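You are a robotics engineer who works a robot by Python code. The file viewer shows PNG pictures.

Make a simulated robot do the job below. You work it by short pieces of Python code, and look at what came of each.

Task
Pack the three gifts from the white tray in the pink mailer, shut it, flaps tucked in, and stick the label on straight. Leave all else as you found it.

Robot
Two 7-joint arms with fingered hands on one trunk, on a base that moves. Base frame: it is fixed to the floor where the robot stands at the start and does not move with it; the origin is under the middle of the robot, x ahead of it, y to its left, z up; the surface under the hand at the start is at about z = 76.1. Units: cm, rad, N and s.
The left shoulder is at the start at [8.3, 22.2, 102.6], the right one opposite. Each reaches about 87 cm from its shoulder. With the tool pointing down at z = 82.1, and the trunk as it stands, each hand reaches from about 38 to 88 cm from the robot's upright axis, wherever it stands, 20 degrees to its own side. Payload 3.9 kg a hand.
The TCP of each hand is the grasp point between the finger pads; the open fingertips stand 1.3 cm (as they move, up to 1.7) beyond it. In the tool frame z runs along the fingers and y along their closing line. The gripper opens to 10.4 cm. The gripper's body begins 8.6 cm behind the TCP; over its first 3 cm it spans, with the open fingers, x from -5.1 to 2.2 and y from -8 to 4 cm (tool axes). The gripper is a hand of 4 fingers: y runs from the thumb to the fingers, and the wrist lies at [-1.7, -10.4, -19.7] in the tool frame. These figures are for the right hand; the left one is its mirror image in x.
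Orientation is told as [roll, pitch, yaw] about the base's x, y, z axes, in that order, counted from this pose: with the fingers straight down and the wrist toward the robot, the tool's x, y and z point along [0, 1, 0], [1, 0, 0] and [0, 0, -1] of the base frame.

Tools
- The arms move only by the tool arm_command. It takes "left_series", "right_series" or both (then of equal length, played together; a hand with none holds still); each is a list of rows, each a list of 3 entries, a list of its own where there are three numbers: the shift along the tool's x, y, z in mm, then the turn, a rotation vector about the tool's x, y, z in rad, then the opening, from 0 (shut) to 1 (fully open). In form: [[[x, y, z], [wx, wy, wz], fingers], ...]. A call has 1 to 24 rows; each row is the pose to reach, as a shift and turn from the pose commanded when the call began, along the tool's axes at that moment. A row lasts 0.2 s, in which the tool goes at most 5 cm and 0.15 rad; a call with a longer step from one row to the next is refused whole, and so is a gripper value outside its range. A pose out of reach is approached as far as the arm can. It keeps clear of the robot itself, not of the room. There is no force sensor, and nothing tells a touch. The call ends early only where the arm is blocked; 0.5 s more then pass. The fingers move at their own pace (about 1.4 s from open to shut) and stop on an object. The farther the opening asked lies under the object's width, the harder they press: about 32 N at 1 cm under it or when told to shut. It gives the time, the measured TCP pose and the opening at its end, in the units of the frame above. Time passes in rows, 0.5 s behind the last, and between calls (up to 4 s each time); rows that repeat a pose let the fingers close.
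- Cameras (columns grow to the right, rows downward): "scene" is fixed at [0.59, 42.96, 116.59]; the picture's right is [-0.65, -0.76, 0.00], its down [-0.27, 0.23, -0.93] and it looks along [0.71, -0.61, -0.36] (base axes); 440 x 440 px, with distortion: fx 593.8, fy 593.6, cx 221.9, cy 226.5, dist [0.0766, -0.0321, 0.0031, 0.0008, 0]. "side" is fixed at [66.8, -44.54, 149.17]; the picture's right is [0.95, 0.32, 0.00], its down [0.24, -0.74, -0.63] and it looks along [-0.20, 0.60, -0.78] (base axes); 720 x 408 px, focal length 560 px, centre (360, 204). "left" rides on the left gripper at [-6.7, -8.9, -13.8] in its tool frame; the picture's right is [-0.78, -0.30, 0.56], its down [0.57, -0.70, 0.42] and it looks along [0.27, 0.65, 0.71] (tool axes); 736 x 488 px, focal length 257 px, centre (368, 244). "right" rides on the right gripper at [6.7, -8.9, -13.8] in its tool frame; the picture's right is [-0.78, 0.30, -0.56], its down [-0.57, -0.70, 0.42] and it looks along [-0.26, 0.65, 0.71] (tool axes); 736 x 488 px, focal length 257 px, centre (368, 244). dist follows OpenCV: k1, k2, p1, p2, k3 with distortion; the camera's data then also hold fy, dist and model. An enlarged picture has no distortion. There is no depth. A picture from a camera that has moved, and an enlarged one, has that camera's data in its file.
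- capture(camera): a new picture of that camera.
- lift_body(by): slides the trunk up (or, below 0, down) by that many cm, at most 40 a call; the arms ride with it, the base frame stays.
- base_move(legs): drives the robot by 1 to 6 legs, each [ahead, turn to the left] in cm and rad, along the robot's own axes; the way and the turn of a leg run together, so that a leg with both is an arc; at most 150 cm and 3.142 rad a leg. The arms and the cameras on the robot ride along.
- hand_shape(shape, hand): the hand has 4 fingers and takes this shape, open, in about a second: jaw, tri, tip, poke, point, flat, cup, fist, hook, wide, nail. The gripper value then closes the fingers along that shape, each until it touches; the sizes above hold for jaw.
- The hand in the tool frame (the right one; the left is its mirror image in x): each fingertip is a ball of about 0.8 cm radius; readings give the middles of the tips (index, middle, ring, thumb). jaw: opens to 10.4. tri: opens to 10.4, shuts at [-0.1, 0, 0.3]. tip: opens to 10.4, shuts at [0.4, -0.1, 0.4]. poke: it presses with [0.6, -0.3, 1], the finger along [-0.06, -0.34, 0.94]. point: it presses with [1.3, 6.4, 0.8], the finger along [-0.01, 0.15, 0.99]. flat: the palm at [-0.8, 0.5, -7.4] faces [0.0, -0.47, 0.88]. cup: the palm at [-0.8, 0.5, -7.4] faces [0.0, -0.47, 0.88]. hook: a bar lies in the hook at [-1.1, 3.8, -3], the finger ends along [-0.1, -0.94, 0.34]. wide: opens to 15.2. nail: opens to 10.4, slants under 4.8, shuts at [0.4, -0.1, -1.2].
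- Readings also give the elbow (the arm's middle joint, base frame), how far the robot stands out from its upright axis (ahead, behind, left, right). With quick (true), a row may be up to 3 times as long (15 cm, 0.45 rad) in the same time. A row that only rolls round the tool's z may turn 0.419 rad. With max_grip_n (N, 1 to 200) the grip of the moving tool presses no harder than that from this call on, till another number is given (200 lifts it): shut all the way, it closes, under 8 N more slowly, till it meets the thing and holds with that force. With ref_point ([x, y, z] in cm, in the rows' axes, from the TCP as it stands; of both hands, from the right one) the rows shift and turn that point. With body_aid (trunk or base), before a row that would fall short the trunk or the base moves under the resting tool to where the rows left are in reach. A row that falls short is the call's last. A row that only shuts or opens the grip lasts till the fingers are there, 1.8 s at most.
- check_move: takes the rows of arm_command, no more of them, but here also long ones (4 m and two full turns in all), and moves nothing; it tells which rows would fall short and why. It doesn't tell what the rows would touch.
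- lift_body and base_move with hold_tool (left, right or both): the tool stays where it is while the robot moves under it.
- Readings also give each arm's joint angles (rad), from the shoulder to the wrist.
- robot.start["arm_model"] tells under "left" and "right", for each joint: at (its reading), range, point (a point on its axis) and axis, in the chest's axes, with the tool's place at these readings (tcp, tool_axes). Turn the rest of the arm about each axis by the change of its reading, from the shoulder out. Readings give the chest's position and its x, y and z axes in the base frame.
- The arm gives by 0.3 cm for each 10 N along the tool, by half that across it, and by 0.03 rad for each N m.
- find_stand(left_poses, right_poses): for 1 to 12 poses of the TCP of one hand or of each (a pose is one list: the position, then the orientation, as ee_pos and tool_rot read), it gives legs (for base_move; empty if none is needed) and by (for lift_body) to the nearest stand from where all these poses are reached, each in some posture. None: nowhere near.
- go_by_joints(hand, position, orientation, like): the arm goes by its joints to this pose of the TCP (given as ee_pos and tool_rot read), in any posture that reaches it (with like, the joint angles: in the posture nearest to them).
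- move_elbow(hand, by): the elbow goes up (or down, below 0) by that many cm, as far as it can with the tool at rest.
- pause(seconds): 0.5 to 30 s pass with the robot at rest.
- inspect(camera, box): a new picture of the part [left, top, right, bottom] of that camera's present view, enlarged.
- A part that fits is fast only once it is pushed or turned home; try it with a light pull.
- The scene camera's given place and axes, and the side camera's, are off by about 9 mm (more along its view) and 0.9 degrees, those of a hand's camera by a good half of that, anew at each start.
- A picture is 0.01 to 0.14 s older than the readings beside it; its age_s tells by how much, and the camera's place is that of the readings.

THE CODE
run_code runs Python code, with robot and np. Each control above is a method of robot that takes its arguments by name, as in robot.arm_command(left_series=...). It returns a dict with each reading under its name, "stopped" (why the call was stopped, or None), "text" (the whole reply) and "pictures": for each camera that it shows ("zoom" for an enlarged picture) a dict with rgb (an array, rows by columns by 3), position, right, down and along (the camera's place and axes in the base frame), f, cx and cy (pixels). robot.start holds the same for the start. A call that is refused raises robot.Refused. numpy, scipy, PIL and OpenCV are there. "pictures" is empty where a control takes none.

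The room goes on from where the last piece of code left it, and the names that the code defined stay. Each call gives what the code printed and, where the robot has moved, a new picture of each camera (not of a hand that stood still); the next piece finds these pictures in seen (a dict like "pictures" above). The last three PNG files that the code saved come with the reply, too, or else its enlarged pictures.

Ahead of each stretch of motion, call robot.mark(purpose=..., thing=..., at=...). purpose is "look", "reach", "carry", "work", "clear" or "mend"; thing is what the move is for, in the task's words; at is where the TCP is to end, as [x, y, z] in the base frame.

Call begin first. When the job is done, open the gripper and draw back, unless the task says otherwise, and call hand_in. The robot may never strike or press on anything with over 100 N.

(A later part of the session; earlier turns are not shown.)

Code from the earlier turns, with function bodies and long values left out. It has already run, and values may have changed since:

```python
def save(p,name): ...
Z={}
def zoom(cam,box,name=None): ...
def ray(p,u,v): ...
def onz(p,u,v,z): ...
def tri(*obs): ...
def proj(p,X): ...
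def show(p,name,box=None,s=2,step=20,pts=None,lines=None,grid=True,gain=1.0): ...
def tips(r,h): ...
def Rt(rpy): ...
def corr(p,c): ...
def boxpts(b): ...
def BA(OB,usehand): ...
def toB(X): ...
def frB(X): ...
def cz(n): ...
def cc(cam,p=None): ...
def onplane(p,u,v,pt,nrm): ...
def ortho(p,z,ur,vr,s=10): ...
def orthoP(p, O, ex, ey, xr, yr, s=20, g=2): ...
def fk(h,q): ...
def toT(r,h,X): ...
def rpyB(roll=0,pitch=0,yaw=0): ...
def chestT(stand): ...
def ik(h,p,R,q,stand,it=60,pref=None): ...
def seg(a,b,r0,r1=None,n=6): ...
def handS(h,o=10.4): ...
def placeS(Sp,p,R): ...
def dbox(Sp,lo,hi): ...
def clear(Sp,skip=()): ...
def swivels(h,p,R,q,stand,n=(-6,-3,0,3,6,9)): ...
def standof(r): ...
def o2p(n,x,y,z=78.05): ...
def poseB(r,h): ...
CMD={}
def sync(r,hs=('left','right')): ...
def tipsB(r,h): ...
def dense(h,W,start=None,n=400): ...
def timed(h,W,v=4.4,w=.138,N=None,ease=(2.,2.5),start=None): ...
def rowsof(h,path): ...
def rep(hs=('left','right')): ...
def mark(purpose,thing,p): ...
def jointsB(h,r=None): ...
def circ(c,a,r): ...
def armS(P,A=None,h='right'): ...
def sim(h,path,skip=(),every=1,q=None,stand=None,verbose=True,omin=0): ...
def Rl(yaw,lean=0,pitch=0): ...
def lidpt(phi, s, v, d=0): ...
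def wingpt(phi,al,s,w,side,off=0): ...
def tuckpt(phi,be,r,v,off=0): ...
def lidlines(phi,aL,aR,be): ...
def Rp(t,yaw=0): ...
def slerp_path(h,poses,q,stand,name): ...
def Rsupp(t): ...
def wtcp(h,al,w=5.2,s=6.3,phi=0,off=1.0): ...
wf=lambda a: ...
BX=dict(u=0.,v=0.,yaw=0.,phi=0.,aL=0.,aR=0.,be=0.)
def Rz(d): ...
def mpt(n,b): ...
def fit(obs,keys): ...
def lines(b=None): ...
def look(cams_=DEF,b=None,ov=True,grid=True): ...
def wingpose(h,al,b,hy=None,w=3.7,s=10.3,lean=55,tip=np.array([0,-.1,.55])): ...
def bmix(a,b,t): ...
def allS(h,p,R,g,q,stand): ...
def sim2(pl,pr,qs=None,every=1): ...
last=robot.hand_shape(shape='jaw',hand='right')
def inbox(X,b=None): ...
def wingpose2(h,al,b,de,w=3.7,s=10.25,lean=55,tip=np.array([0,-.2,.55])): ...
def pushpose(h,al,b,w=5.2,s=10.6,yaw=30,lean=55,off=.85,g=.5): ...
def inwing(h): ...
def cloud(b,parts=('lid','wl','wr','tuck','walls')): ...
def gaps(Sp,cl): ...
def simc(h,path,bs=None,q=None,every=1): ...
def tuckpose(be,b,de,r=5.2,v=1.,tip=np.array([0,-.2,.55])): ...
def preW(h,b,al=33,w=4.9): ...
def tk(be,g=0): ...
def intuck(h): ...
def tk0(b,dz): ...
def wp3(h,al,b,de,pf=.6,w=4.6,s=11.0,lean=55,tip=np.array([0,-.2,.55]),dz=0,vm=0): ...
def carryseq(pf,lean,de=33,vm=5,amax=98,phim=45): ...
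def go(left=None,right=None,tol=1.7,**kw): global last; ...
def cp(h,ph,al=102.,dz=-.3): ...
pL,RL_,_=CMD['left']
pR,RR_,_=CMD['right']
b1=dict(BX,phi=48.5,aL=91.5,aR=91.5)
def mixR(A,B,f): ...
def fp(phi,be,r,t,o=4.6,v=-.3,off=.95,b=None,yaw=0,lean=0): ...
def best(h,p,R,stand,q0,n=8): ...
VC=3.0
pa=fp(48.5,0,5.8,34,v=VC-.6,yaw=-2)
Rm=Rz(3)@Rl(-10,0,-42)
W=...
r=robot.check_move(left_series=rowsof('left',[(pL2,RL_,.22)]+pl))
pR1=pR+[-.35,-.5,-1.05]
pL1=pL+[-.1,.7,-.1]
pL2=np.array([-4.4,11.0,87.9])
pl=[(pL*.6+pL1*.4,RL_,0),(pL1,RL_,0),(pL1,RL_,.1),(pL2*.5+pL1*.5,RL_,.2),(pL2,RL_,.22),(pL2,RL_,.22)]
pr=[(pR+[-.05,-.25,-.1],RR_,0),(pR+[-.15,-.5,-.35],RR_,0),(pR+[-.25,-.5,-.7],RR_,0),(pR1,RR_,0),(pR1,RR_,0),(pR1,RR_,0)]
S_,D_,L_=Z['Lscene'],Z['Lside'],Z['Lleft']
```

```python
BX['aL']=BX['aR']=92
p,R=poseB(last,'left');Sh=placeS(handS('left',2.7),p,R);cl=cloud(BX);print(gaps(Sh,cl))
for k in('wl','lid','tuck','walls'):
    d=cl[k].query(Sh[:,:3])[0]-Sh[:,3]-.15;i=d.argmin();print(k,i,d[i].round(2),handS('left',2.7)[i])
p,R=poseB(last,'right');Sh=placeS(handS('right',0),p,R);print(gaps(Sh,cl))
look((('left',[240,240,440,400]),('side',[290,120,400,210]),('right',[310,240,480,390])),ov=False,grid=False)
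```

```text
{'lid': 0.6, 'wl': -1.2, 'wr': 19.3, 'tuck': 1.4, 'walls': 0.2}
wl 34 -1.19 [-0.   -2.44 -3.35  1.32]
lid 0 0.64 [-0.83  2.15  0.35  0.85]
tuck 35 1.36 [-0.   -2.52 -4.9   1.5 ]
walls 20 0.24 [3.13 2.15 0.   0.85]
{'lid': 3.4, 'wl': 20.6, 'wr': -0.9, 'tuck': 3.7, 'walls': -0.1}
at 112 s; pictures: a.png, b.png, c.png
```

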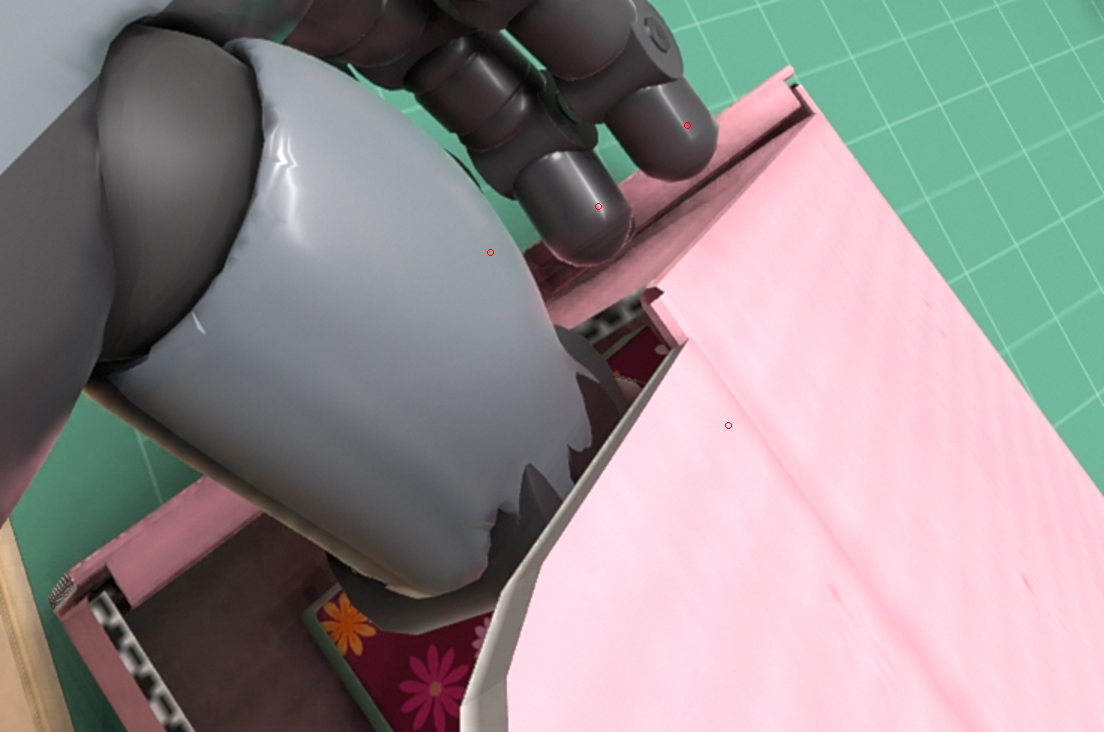

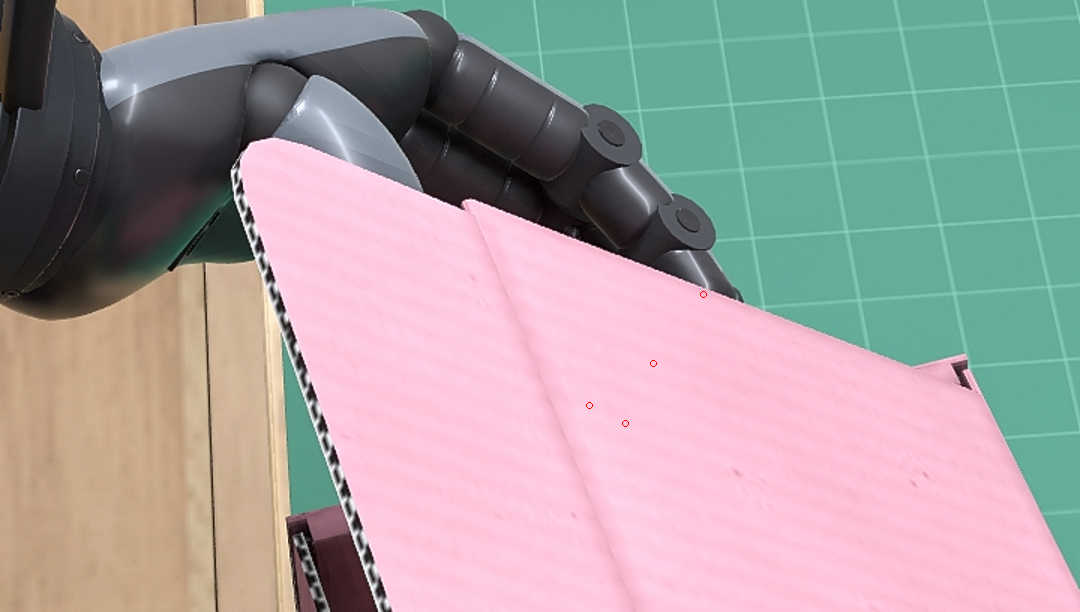

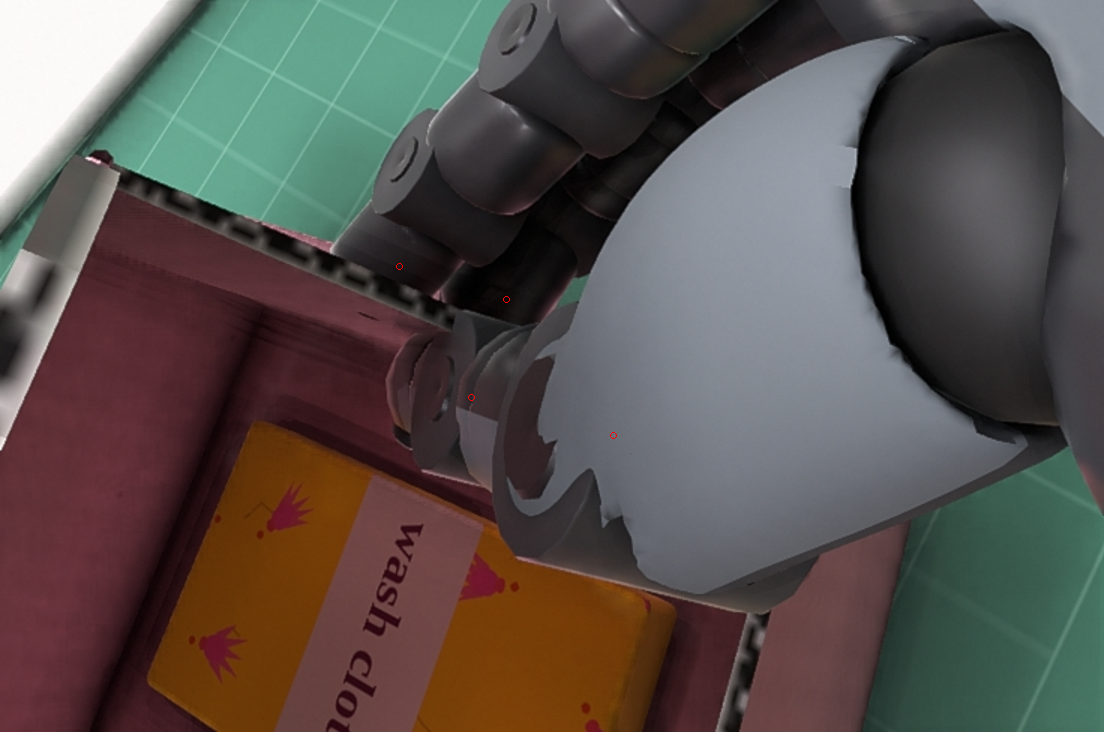

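```python
def rotbox(b,c,deg):
    o=dict(b);x=Rz(deg)@np.array([b['u']-c[0],b['v']-c[1],0]);o['u']=c[0]+x[0];o['v']=c[1]+x[1];o['yaw']=b['yaw']+deg;return o
cR=np.array([-3.0,-11.5,0])
b2=rotbox(BX,cR,-10);print(b2)
pRc,RRc,_=CMD['right']
for a in (0,-5,-8,-12):
    q,e,P=ik('right',pRc,Rz(a)@RRc,np.array(last['right_joint angles']),standof(last));print(a,q,e,P[5].round(1))
for a in (-5,-8):
  for v,yw in ((3,-2),(4,-6),(5,-6),(5,-10),(6,-10)):
    pa=fp(49,0,5.8,34,v=v-.6,yaw=yw,b=b2)
    print(a,v,yw,end=' ');sim2([pa],[(pRc,Rz(a)@RRc,0)],qs={'left':np.array([-0.2,0.9,-0.93,2.39,-0.88,-0.93,1.39]),'right':np.array(last['right_joint angles'])})
```

```text
{'u': np.float64(0.15651565552324032), 'v': np.float64(-0.1674986628483861), 'yaw': 2.017171268991138, 'phi': 48.81607844706426, 'aL': 92, 'aR': 92, 'be': 0.0, 'pitch': 0.0}
0 [-0.26  0.23 -0.92  1.84 -0.98 -1.2   2.93] 8.643886084606418e-06 [-22.4 -13.4  98.2]
-5 [-0.26  0.17 -0.92  1.8  -1.02 -1.27  2.97] 7.710495778812374e-05 [-22.4 -11.8  98.2]
-8 [-0.25  0.13 -0.92  1.77 -1.04 -1.31  3.  ] 0.0007893298788815741 [-22.4 -10.8  98.2]
-12 [-0.36 -0.03 -0.83  1.71 -1.19 -1.24  2.98] 5.742531861972822e-06 [-22.3  -9.4  98.2]
-5 3 -2 0 gap 2.2 [-25.  -5. 103.] | L e0.0 [-0.23  0.94 -0.91  2.38 -0.9  -0.89  1.43] [-54.  28. 108.] | R e0.0 [-0.26  0.17 -0.92  1.8  -1.02 -1.27  2.97] [-42. -40.  98.]
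-5 4 -6 0 gap 4.2 [-26.  -2. 103.] | L e0.0 [-0.25  1.04 -0.84  2.39 -0.88 -0.77  1.49] [-55.  30. 110.] | R e0.0 [-0.26  0.17 -0.92  1.8  -1.02 -1.27  2.97] [-42. -40.  98.]
-5 5 -6 0 gap 5.0 [-26.  -1. 103.] | L e0.0 [-0.27  1.07 -0.8   2.39 -0.88 -0.74  1.52] [-55.  30. 111.] | R e0.0 [-0.26  0.17 -0.92  1.8  -1.02 -1.27  2.97] [-42. -40.  98.]
-5 5 -10 0 gap 6.3 [-26.  -0. 103.] | L e0.0 [-0.28  1.13 -0.76  2.38 -0.87 -0.64  1.56] [-55.  31. 113.] | R e0.0 [-0.26  0.17 -0.92  1.8  -1.02 -1.27  2.97] [-42. -40.  98.]
-5 6 -10 0 gap 7.2 [-26.   1. 103.] | L e0.0 [-0.31  1.16 -0.72  2.38 -0.88 -0.61  1.6 ] [-55.  32. 114.] | R e0.0 [-0.26  0.17 -0.92  1.8  -1.02 -1.27  2.97] [-42. -40.  98.]
-8 3 -2 0 gap 1.5 [-25.  -5. 103.] | L e0.0 [-0.23  0.94 -0.91  2.38 -0.9  -0.89  1.43] [-54.  28. 108.] | R e0.0 [-0.25  0.13 -0.92  1.77 -1.04 -1.31  3.  ] [-42. -39.  98.]
-8 4 -6 0 gap 3.4 [-26.  -2. 103.] | L e0.0 [-0.25  1.04 -0.84  2.39 -0.88 -0.77  1.49] [-55.  30. 110.] | R e0.0 [-0.25  0.13 -0.92  1.77 -1.04 -1.31  3.  ] [-42. -39.  98.]
-8 5 -6 0 gap 4.2 [-26.  -1. 103.] | L e0.0 [-0.27  1.07 -0.8   2.39 -0.88 -0.74  1.52] [-55.  30. 111.] | R e0.0 [-0.25  0.13 -0.92  1.77 -1.04 -1.31  3.  ] [-42. -39.  98.]
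-8 5 -10 0 gap 5.4 [-26.  -0. 103.] | L e0.0 [-0.28  1.13 -0.76  2.38 -0.87 -0.64  1.56] [-55.  31. 113.] | R e0.0 [-0.25  0.13 -0.92  1.77 -1.04 -1.31  3.  ] [-42. -39.  98.]
-8 6 -10 0 gap 6.3 [-26.   1. 103.] | L e0.0 [-0.31  1.16 -0.72  2.38 -0.88 -0.61  1.6 ] [-55.  32. 114.] | R e0.0 [-0.25  0.13 -0.92  1.77 -1.04 -1.31  3.  ] [-42. -39.  98.]
at 112 s; pictures: none, as the robot has not moved
```

```python
pLc=CMD['left'][0].copy()
pL3=pLc+[3.9,.6,.15]
pl=timed('left',[(pL3,RL_,.22)],v=1.2)
pr=timed('right',[(pRc,Rz(-4)@RRc,0)],N=len(pl))
pl2=timed('left',[(pL3+[-.7,-.15,.15],RL_,.28),(pL3+[-2.,-.25,.4],RL_,.28)],v=1.2,start=(pL3,RL_,.22))
print(len(pl),len(pl2))
mark('mend','pink mailer: push it back square',pL3)
go(left=pl+pl2,right=pr+[pr[-1]]*len(pl2),max_grip_n=18)
BX.update(b2)
look((('scene',[60,110,320,400]),('side',[280,110,520,380]),('left',None)),grid=True)
```

```text
6 5
t 114.7 left tcp [-2.32 11.54 88.25] err [ 0.18  0.19 -0.2 ] [0.24 0.23 0.05] open 3.04 q [-0.325, 0.475, -0.527, 2.025, -0.445, -0.764, 2.429] elbow [-55.1   17.71 101.31]
  tipsT [[-0.95, 2.18, 0.37], [1.14, 2.25, 0.39], [3.11, 2.2, 0.0], [-0.13, -2.27, 0.22]] 
  tipsB [[-0.79, 13.4, 88.11], [-1.97, 13.25, 86.39], [-3.42, 13.19, 85.0], [-2.8, 9.44, 89.01]]
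t 114.7 right tcp [ -3.13 -11.75  86.89] err [0.24 0.04 0.28] [-0.02 -0.5  -0.65] open 0.0 q [-0.255, 0.175, -0.916, 1.794, -1.026, -1.258, 2.978] elbow [-42.03 -39.7   98.75]
  tipsT [[0.7, 0.46, 0.39], [-1.12, 0.91, 0.41], [-2.93, -0.21, -0.01], [-0.59, -0.92, 0.21]] 
  tipsB [[-2.28, -12.02, 87.12], [-3.15, -12.26, 85.48], [-4.89, -11.33, 84.58], [-3.63, -10.8, 86.62]]
  stand [-48.2  -15.65   0.2  126.95]
at 115 s; pictures: scene, right, left, side, a.png, b.png, c.png
```

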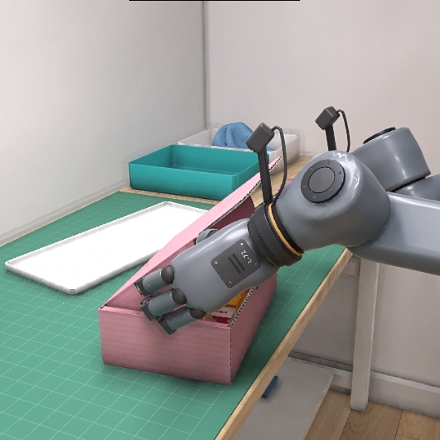

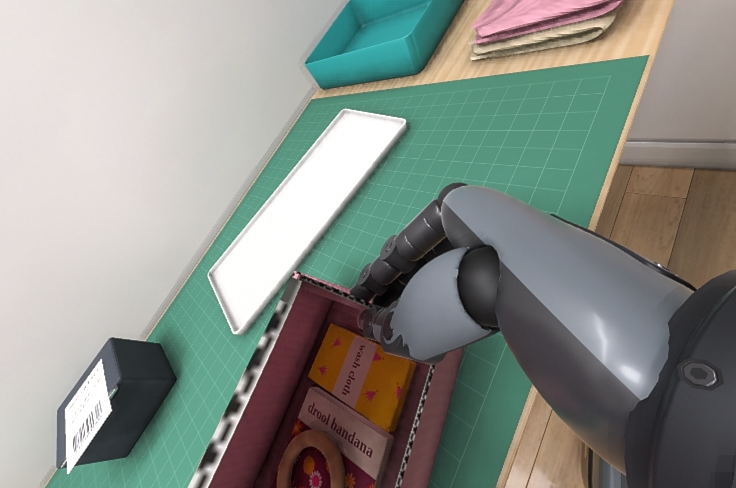

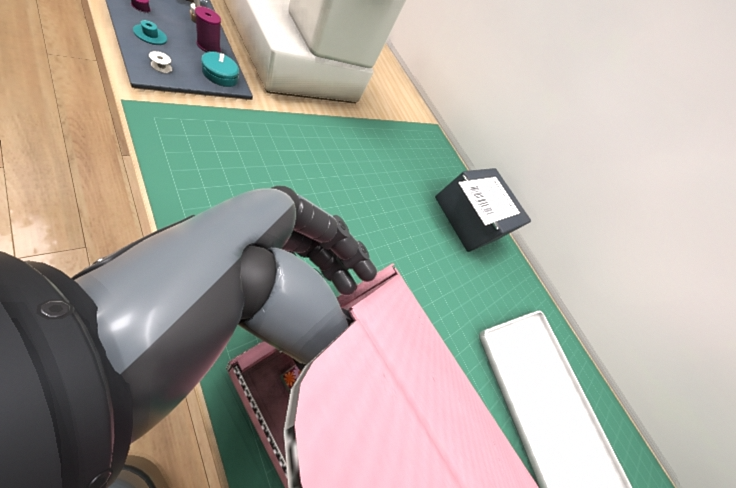

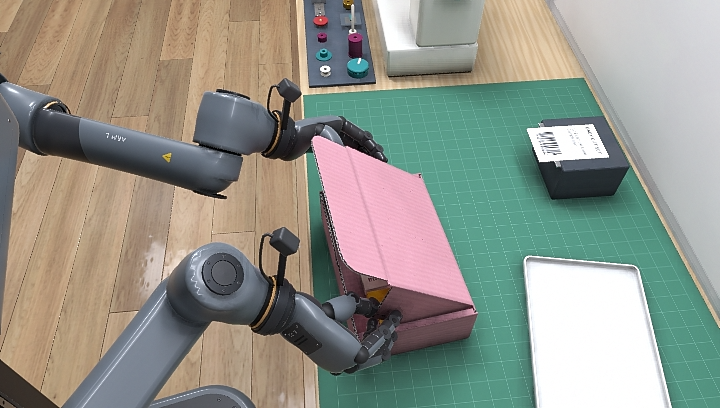

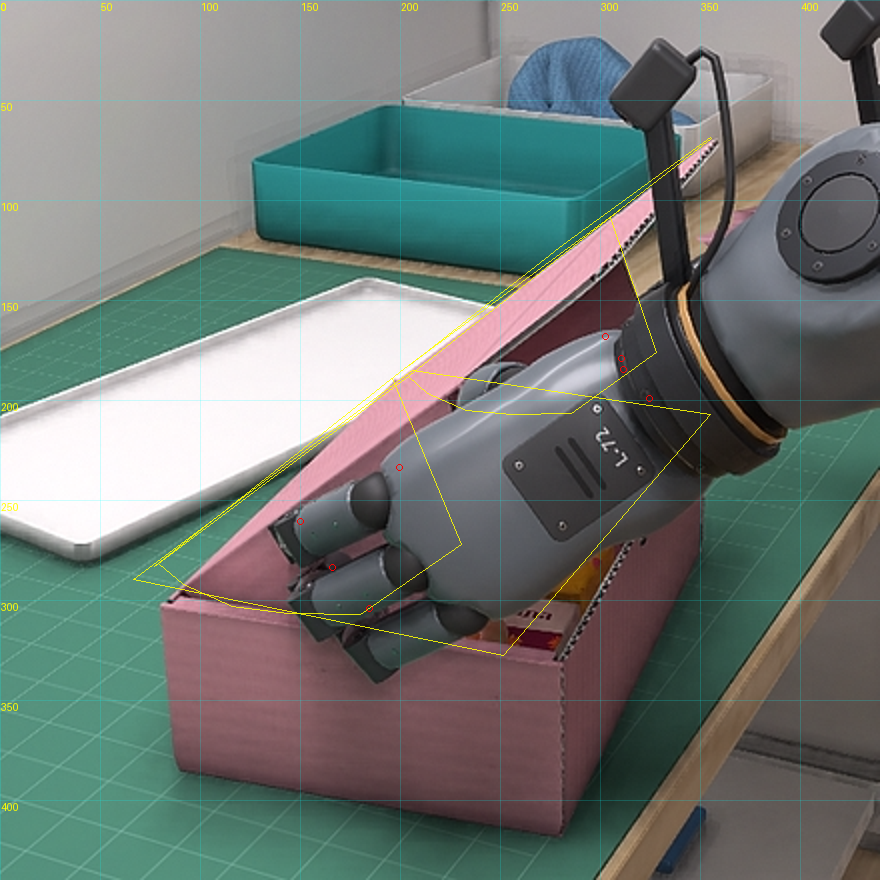

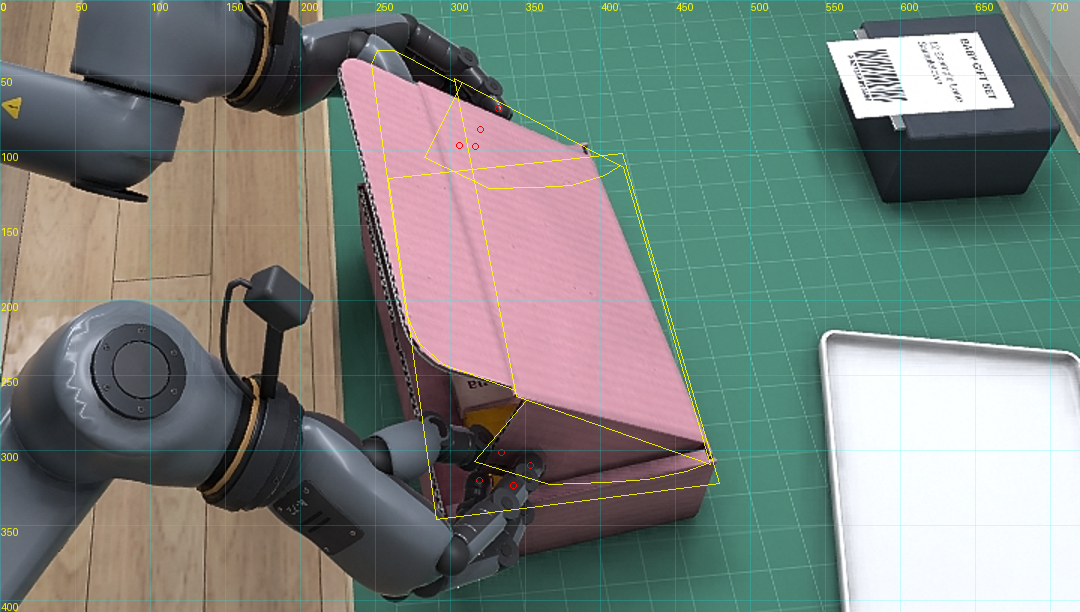

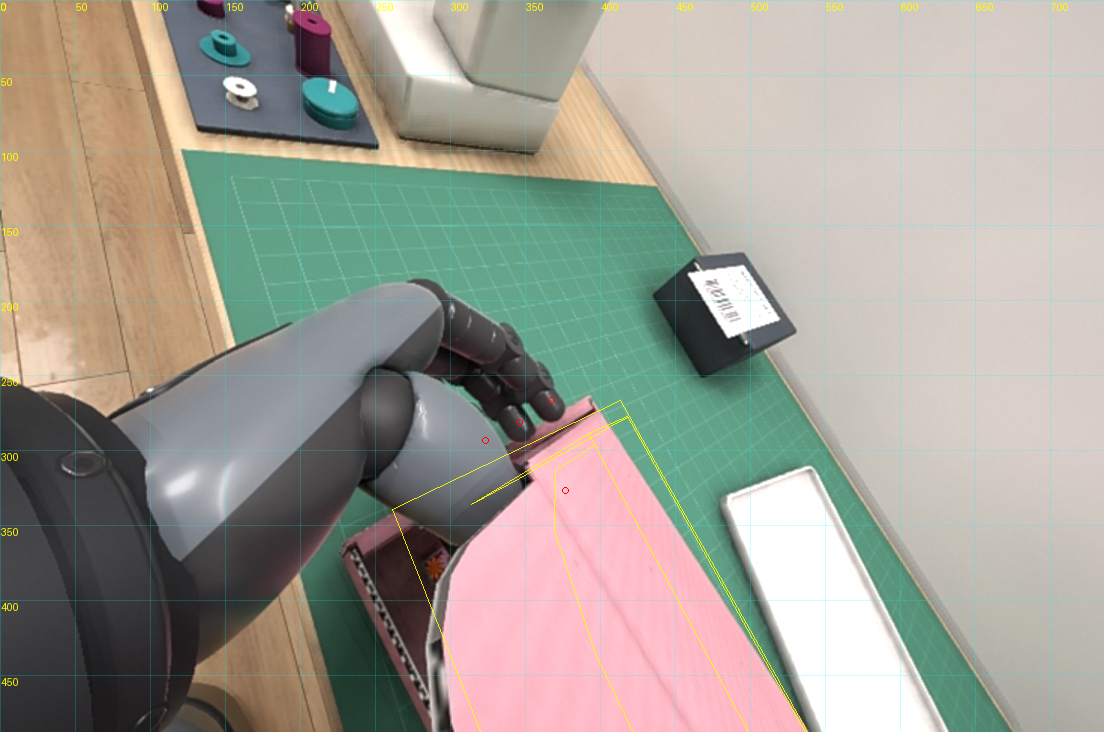

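```python
S_,D_,L_=Z['Lscene'],Z['Lside'],Z['Lleft']
obs=[(S_,'BLt',81,302),(S_,'BLb',90,385),(S_,'FLt',281,331),(S_,'FLb',281,418),(D_,'BLt',391,96),(D_,'FLt',239,123),(D_,'BRt',477,307),(D_,'BRb',464,343),(D_,'CR',345,265),(L_,'BLt',394,264),(L_,'FLt',227,367),(L_,'CL',351,308)]
fit(obs,['u','v','yaw','phi'])
inwing('left');inwing('right')
look((('scene',[80,260,280,400]),('side',[320,260,490,390]),('right',[280,230,480,390])),grid=False)
```

```text
{'u': -0.85, 'v': 0.3, 'yaw': 7.94, 'phi': 49.8, 'aL': 92, 'aR': 92, 'be': 0.0, 'pitch': 0.0} res [ 0.11 -0.01 -0.04 -0.11  0.07  0.02  0.08 -0.07 -0.1  -0.01 -0.13  0.12  0.09  0.01  0.1   0.18 -0.05 -0.06 -0.17 -0.06  0.11 -0.33  0.03  0.05]
left w,s,n [[0.33, 7.53, 1.73], [2.41, 7.32, 1.82], [4.4, 7.53, 2.03], [1.41, 10.05, -1.88]] normal in tool [ 0.02  0.83 -0.55]
right w,s,n [[4.33, 10.7, 0.91], [6.16, 10.32, 1.09], [7.92, 10.96, -0.01], [5.53, 11.27, -0.45]] normal in tool [ 0.13  0.92 -0.37]
at 115 s; pictures: a.png, b.png, c.png
```

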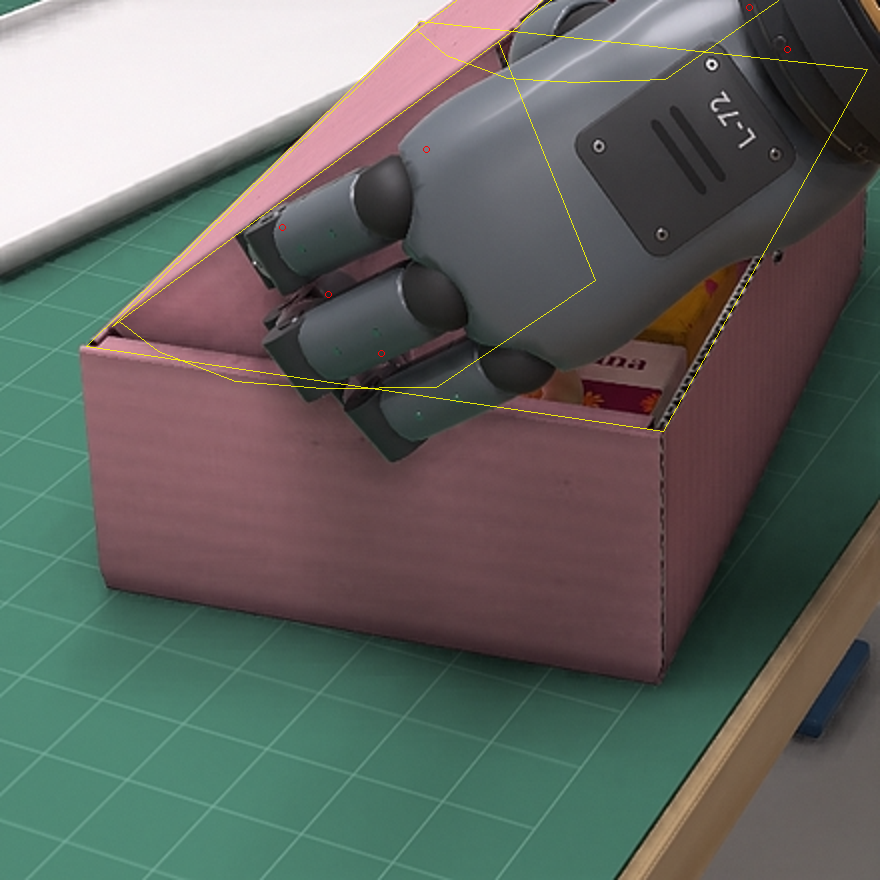

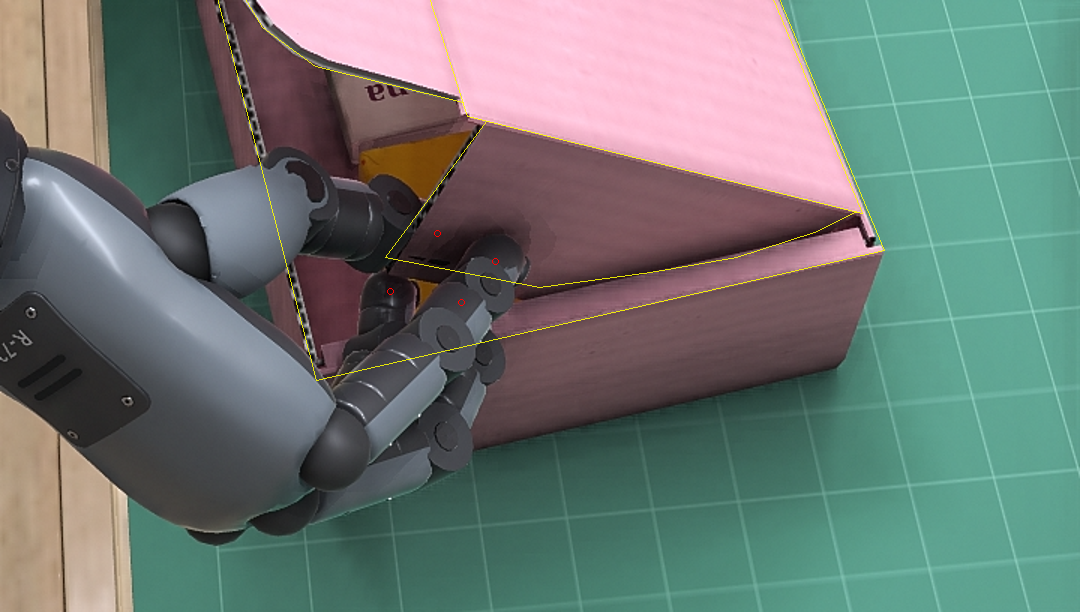

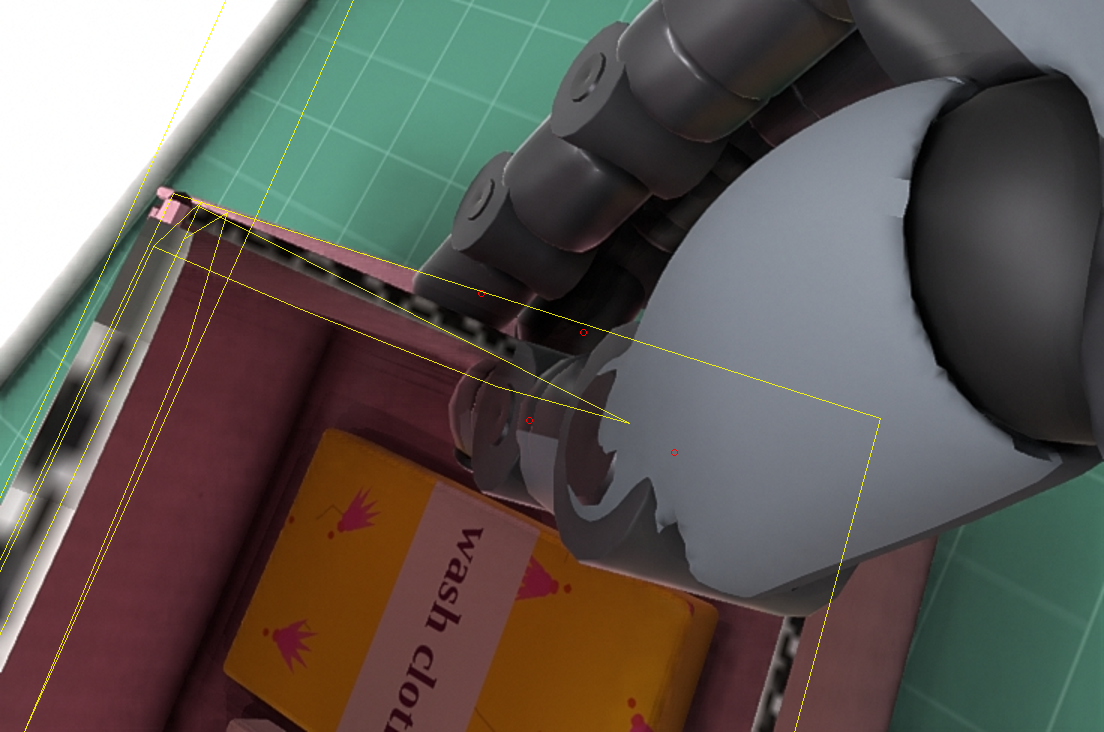

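```python
pLc=CMD['left'][0].copy()
W=[(pLc+[-3.5,-.35,.3],RL_,.28)]
pl=timed('left',W,v=1.6)
pr=timed('right',[(pRc+[0,0,0],Rz(-9)@RRc,0)],N=len(pl))
r=robot.check_move(left_series=rowsof('left',pl),right_series=rowsof('right',pr));print(r['text'])
if 'fall short' not in r['text']:
    mark('clear','left side flap of the mailer',W[-1][0])
    go(left=pl,right=pr)
    BX.update(rotbox(BX,cR,-5))
    look((('scene',[60,110,320,400]),('side',[280,110,520,380]),('left',None)),grid=True)
```

```text
every row is in reach
left fingertips at the last pose, as now bent (base frame): [[48.7, 8.8, 88.4], [47.7, 8.1, 86.7], [46.4, 7.5, 85.3], [48.6, 4.2, 89.3]]
right fingertips at the last pose, as now bent (base frame): [[60.8, -13.0, 86.8], [60.1, -13.6, 85.1], [58.1, -13.4, 84.3], [59.2, -12.4, 86.2]]
t 116.6 left tcp [-5.76 10.96 88.72] err [ 0.24 -0.04 -0.03] [0.15 0.15 0.04] open 2.87 q [-0.438, 0.504, -0.531, 2.108, -0.499, -0.742, 2.454] elbow [-58.45  17.33 102.45]
  tipsT [[-0.95, 2.18, 0.37], [1.14, 2.25, 0.39], [3.11, 2.2, 0.0], [-0.03, -2.32, 0.37]] 
  tipsB [[-4.24, 12.81, 88.58], [-5.41, 12.66, 86.85], [-6.86, 12.6, 85.47], [-6.21, 8.74, 89.34]]
t 116.6 right tcp [ -3.14 -11.71  86.92] err [0.22 0.08 0.31] [ 0.1  -0.05 -0.22] open 0.0 q [-0.251, 0.113, -0.911, 1.756, -1.054, -1.319, 3.007] elbow [-42.42 -37.89  98.58]
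  tipsT [[0.7, 0.27, 0.41], [-1.12, 0.91, 0.41], [-2.93, -0.21, -0.01], [-0.73, -0.78, 0.19]] 
  tipsB [[-2.35, -11.87, 87.2], [-3.21, -12.21, 85.51], [-4.88, -11.15, 84.62], [-3.63, -10.83, 86.5]]
  stand [-48.22 -15.62   0.2  126.92]
at 117 s; pictures: scene, right, left, side, a.png, b.png, c.png
```

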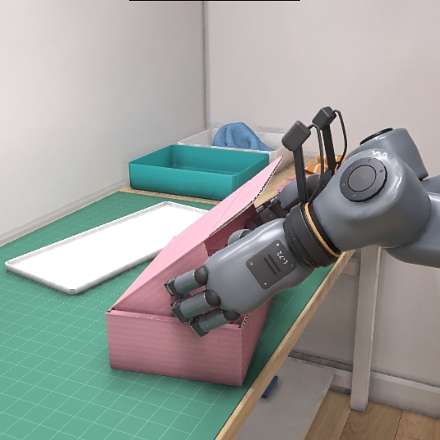

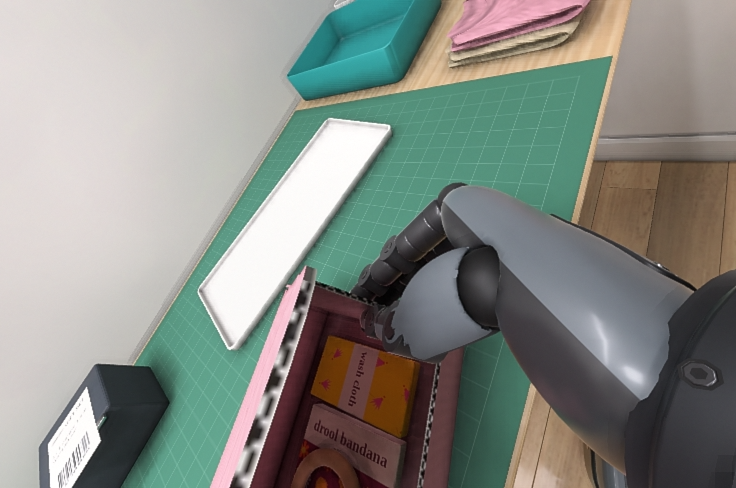

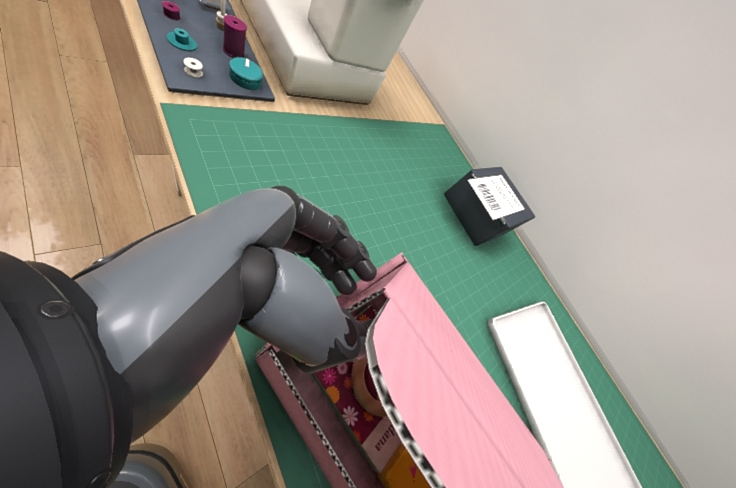

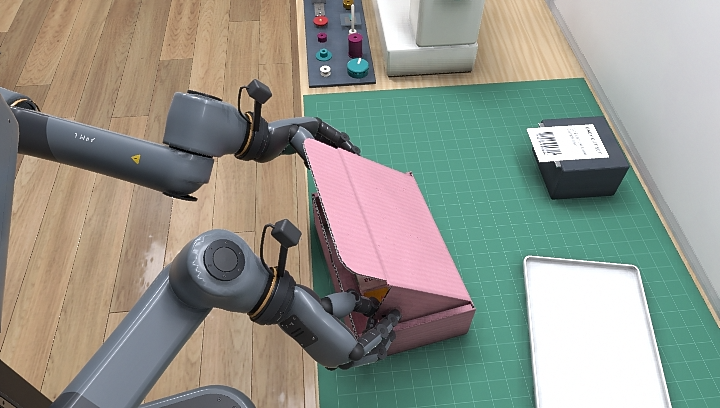

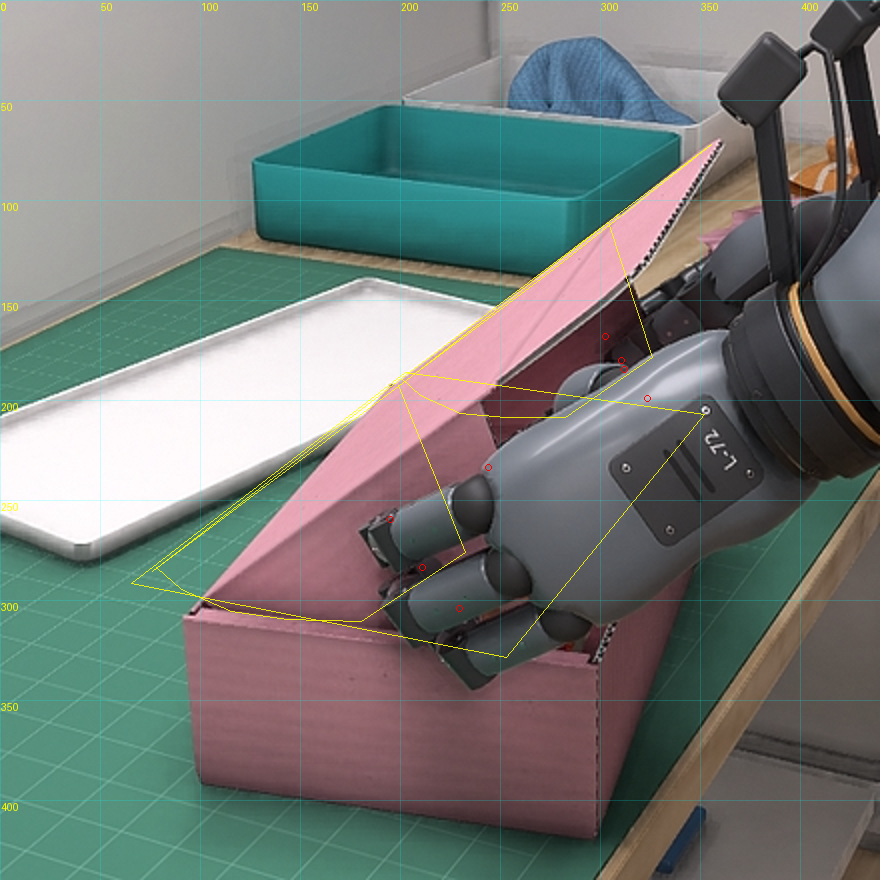

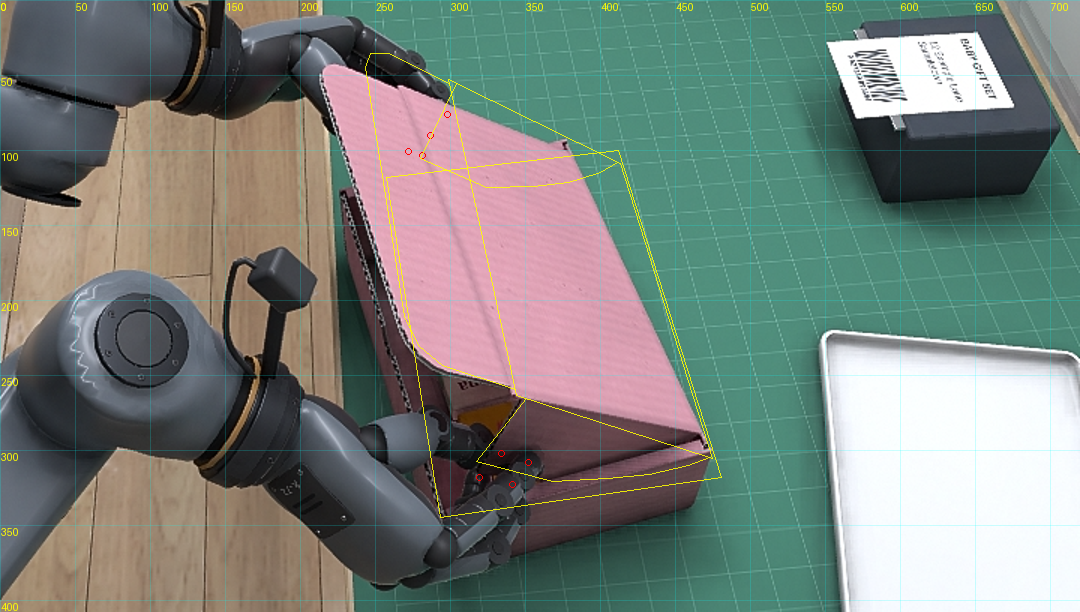

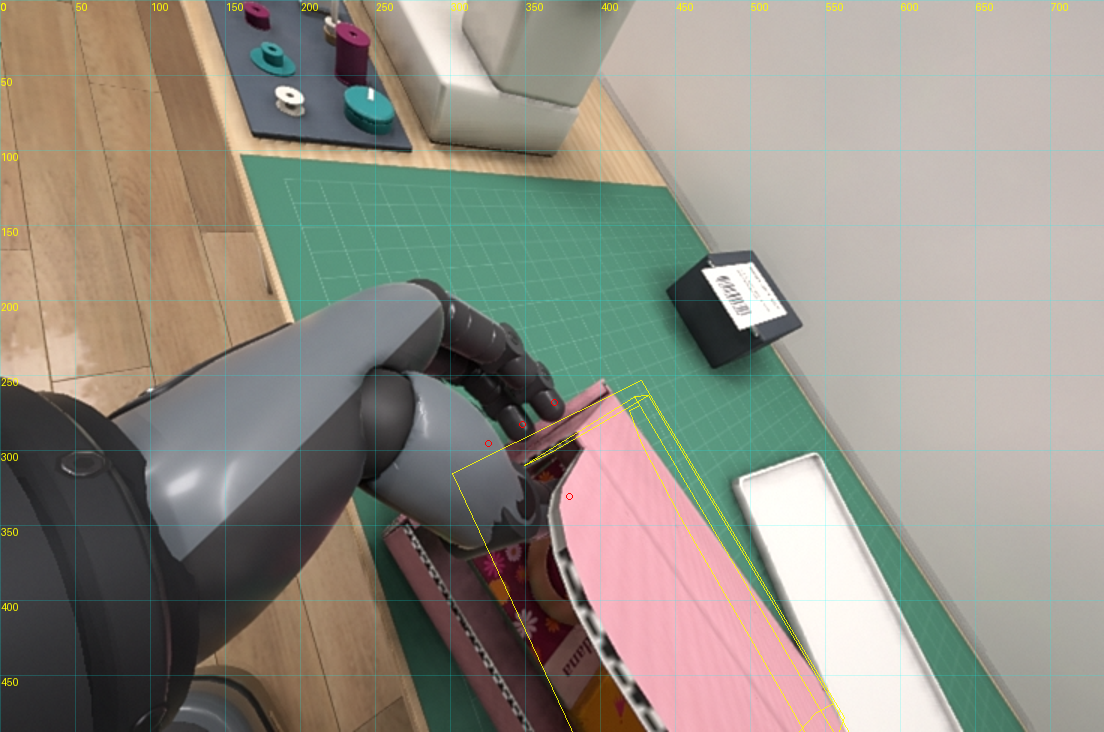

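```python
S_,D_,L_=Z['Lscene'],Z['Lside'],Z['Lleft']
obs=[(S_,'BLt',92,308),(S_,'BLb',100,392),(S_,'FLt',299,332),(S_,'FLb',299,418),(D_,'BLt',378,94),(D_,'FLt',227,127),(D_,'BRt',474,299),(D_,'BRb',461,337),(D_,'CR',345,263),(L_,'BLt',402,253),(L_,'FLt',256,357),(L_,'CL',385,287),(S_,'CL',240,200)]
fit(obs,['u','v','yaw','phi'])
inwing('left');inwing('right')
pRc,RRc,_=CMD['right']
for t in (34,40):
  for v,yw in ((4,-10),(5,-10),(6,-10),(5,-15),(6,-15),(7,-15),(6,-20)):
    pa=fp(50,0,5.8,t,v=v-.6,yaw=yw)
    print(t,v,yw,end=' ');sim2([pa],[(pRc,RRc,0)],qs={'left':np.array([-0.2,0.9,-0.93,2.39,-0.88,-0.93,1.39]),'right':np.array(last['right_joint angles'])})
```

```text
{'u': -1.53, 'v': 0.46, 'yaw': 11.05, 'phi': 49.53, 'aL': 92, 'aR': 92, 'be': 0.0, 'pitch': 0.0} res [ 0.16  0.02  0.07 -0.09  0.09  0.03  0.04  0.04 -0.23 -0.05 -0.18  0.11  0.11  0.09  0.14  0.1  -0.05  0.01 -0.16 -0.14  0.52 -0.79 -0.01  0.05  0.51 -0.52]
left w,s,n [[1.42, 9.47, 1.44], [3.5, 9.25, 1.6], [5.48, 9.44, 1.89], [2.73, 12.04, -2.13]] normal in tool [ 0.05  0.81 -0.59]
right w,s,n [[4.36, 10.77, 0.85], [6.23, 10.37, 1.08], [7.89, 10.88, -0.23], [5.62, 11.12, -0.37]] normal in tool [ 0.2   0.94 -0.27]
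34 4 -10 0 gap 2.2 [-28.  -5. 103.] | L e0.0 [-0.31  0.96 -0.92  2.41 -1.   -0.89  1.49] [-56.  28. 109.] | R e0.0 [-0.27  0.11 -0.9   1.75 -1.07 -1.3   3.  ] [-43. -38.  98.]
34 5 -10 0 gap 2.9 [-28.  -4. 103.] | L e0.0 [-0.33  1.   -0.88  2.41 -1.   -0.87  1.52] [-57.  29. 110.] | R e0.0 [-0.27  0.11 -0.9   1.75 -1.07 -1.3   3.  ] [-43. -38.  98.]
34 6 -10 0 gap 3.7 [-28.  -3. 103.] | L e0.0 [-0.36  1.04 -0.84  2.42 -1.   -0.84  1.56] [-57.  29. 111.] | R e0.0 [-0.27  0.11 -0.9   1.75 -1.07 -1.3   3.  ] [-43. -38.  98.]
34 5 -15 0 gap 4.3 [-28.  -2. 103.] | L e0.0 [-0.34  1.09 -0.83  2.42 -0.99 -0.75  1.57] [-57.  30. 112.] | R e0.0 [-0.27  0.11 -0.9   1.75 -1.07 -1.3   3.  ] [-43. -38.  98.]
34 6 -15 0 gap 5.2 [-29.  -1. 103.] | L e0.0 [-0.37  1.12 -0.78  2.42 -1.   -0.72  1.61] [-57.  31. 113.] | R e0.0 [-0.27  0.11 -0.9   1.75 -1.07 -1.3   3.  ] [-43. -38.  98.]
34 7 -15 0 gap 6.0 [-29.  -0. 103.] | L e0.0 [-0.41  1.16 -0.74  2.42 -1.01 -0.7   1.66] [-58.  31. 114.] | R e0.0 [-0.27  0.11 -0.9   1.75 -1.07 -1.3   3.  ] [-43. -38.  98.]
34 6 -20 0 gap 6.6 [-29.   0. 103.] | L e0.0 [-0.4   1.18 -0.71  2.4  -1.01 -0.6   1.68] [-57.  32. 115.] | R e0.0 [-0.27  0.11 -0.9   1.75 -1.07 -1.3   3.  ] [-43. -38.  98.]
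40 4 -10 0 gap 1.6 [-28.  -5. 101.] | L e0.0 [-0.35  0.95 -0.88  2.33 -1.22 -0.82  1.66] [-57.  28. 109.] | R e0.0 [-0.27  0.11 -0.9   1.75 -1.07 -1.3   3.  ] [-43. -38.  98.]
40 5 -10 0 gap 2.4 [-28.  -4. 101.] | L e0.0 [-0.38  0.98 -0.85  2.33 -1.22 -0.8   1.7 ] [-58.  28. 110.] | R e0.0 [-0.27  0.11 -0.9   1.75 -1.07 -1.3   3.  ] [-43. -38.  98.]
40 6 -10 0 gap 3.2 [-29.  -3. 101.] | L e0.0 [-0.4   1.01 -0.81  2.34 -1.23 -0.78  1.74] [-58.  29. 111.] | R e0.0 [-0.27  0.11 -0.9   1.75 -1.07 -1.3   3.  ] [-43. -38.  98.]
40 5 -15 0 gap 3.9 [-29.  -2. 101.] | L e0.0 [-0.39  1.05 -0.78  2.33 -1.24 -0.69  1.77] [-58.  29. 112.] | R e0.0 [-0.27  0.11 -0.9   1.75 -1.07 -1.3   3.  ] [-43. -38.  98.]
40 6 -15 0 gap 4.8 [-29.  -1. 101.] | L e0.0 [-0.42  1.08 -0.74  2.33 -1.25 -0.67  1.82] [-58.  30. 113.] | R e0.0 [-0.27  0.11 -0.9   1.75 -1.07 -1.3   3.  ] [-43. -38.  98.]
40 7 -15 0 gap 5.7 [-29.  -0. 101.] | L e0.0 [-0.45  1.11 -0.7   2.33 -1.27 -0.65  1.87] [-59.  30. 114.] | R e0.0 [-0.27  0.11 -0.9   1.75 -1.07 -1.3   3.  ] [-43. -38.  98.]
40 6 -20 0 gap 6.4 [-30.   1. 101.] | L e0.0 [-0.45  1.13 -0.65  2.32 -1.31 -0.54  1.93] [-58.  31. 114.] | R e0.0 [-0.27  0.11 -0.9   1.75 -1.07 -1.3   3.  ] [-43. -38.  98.]
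at 117 s; pictures: none, as the robot has not moved
```

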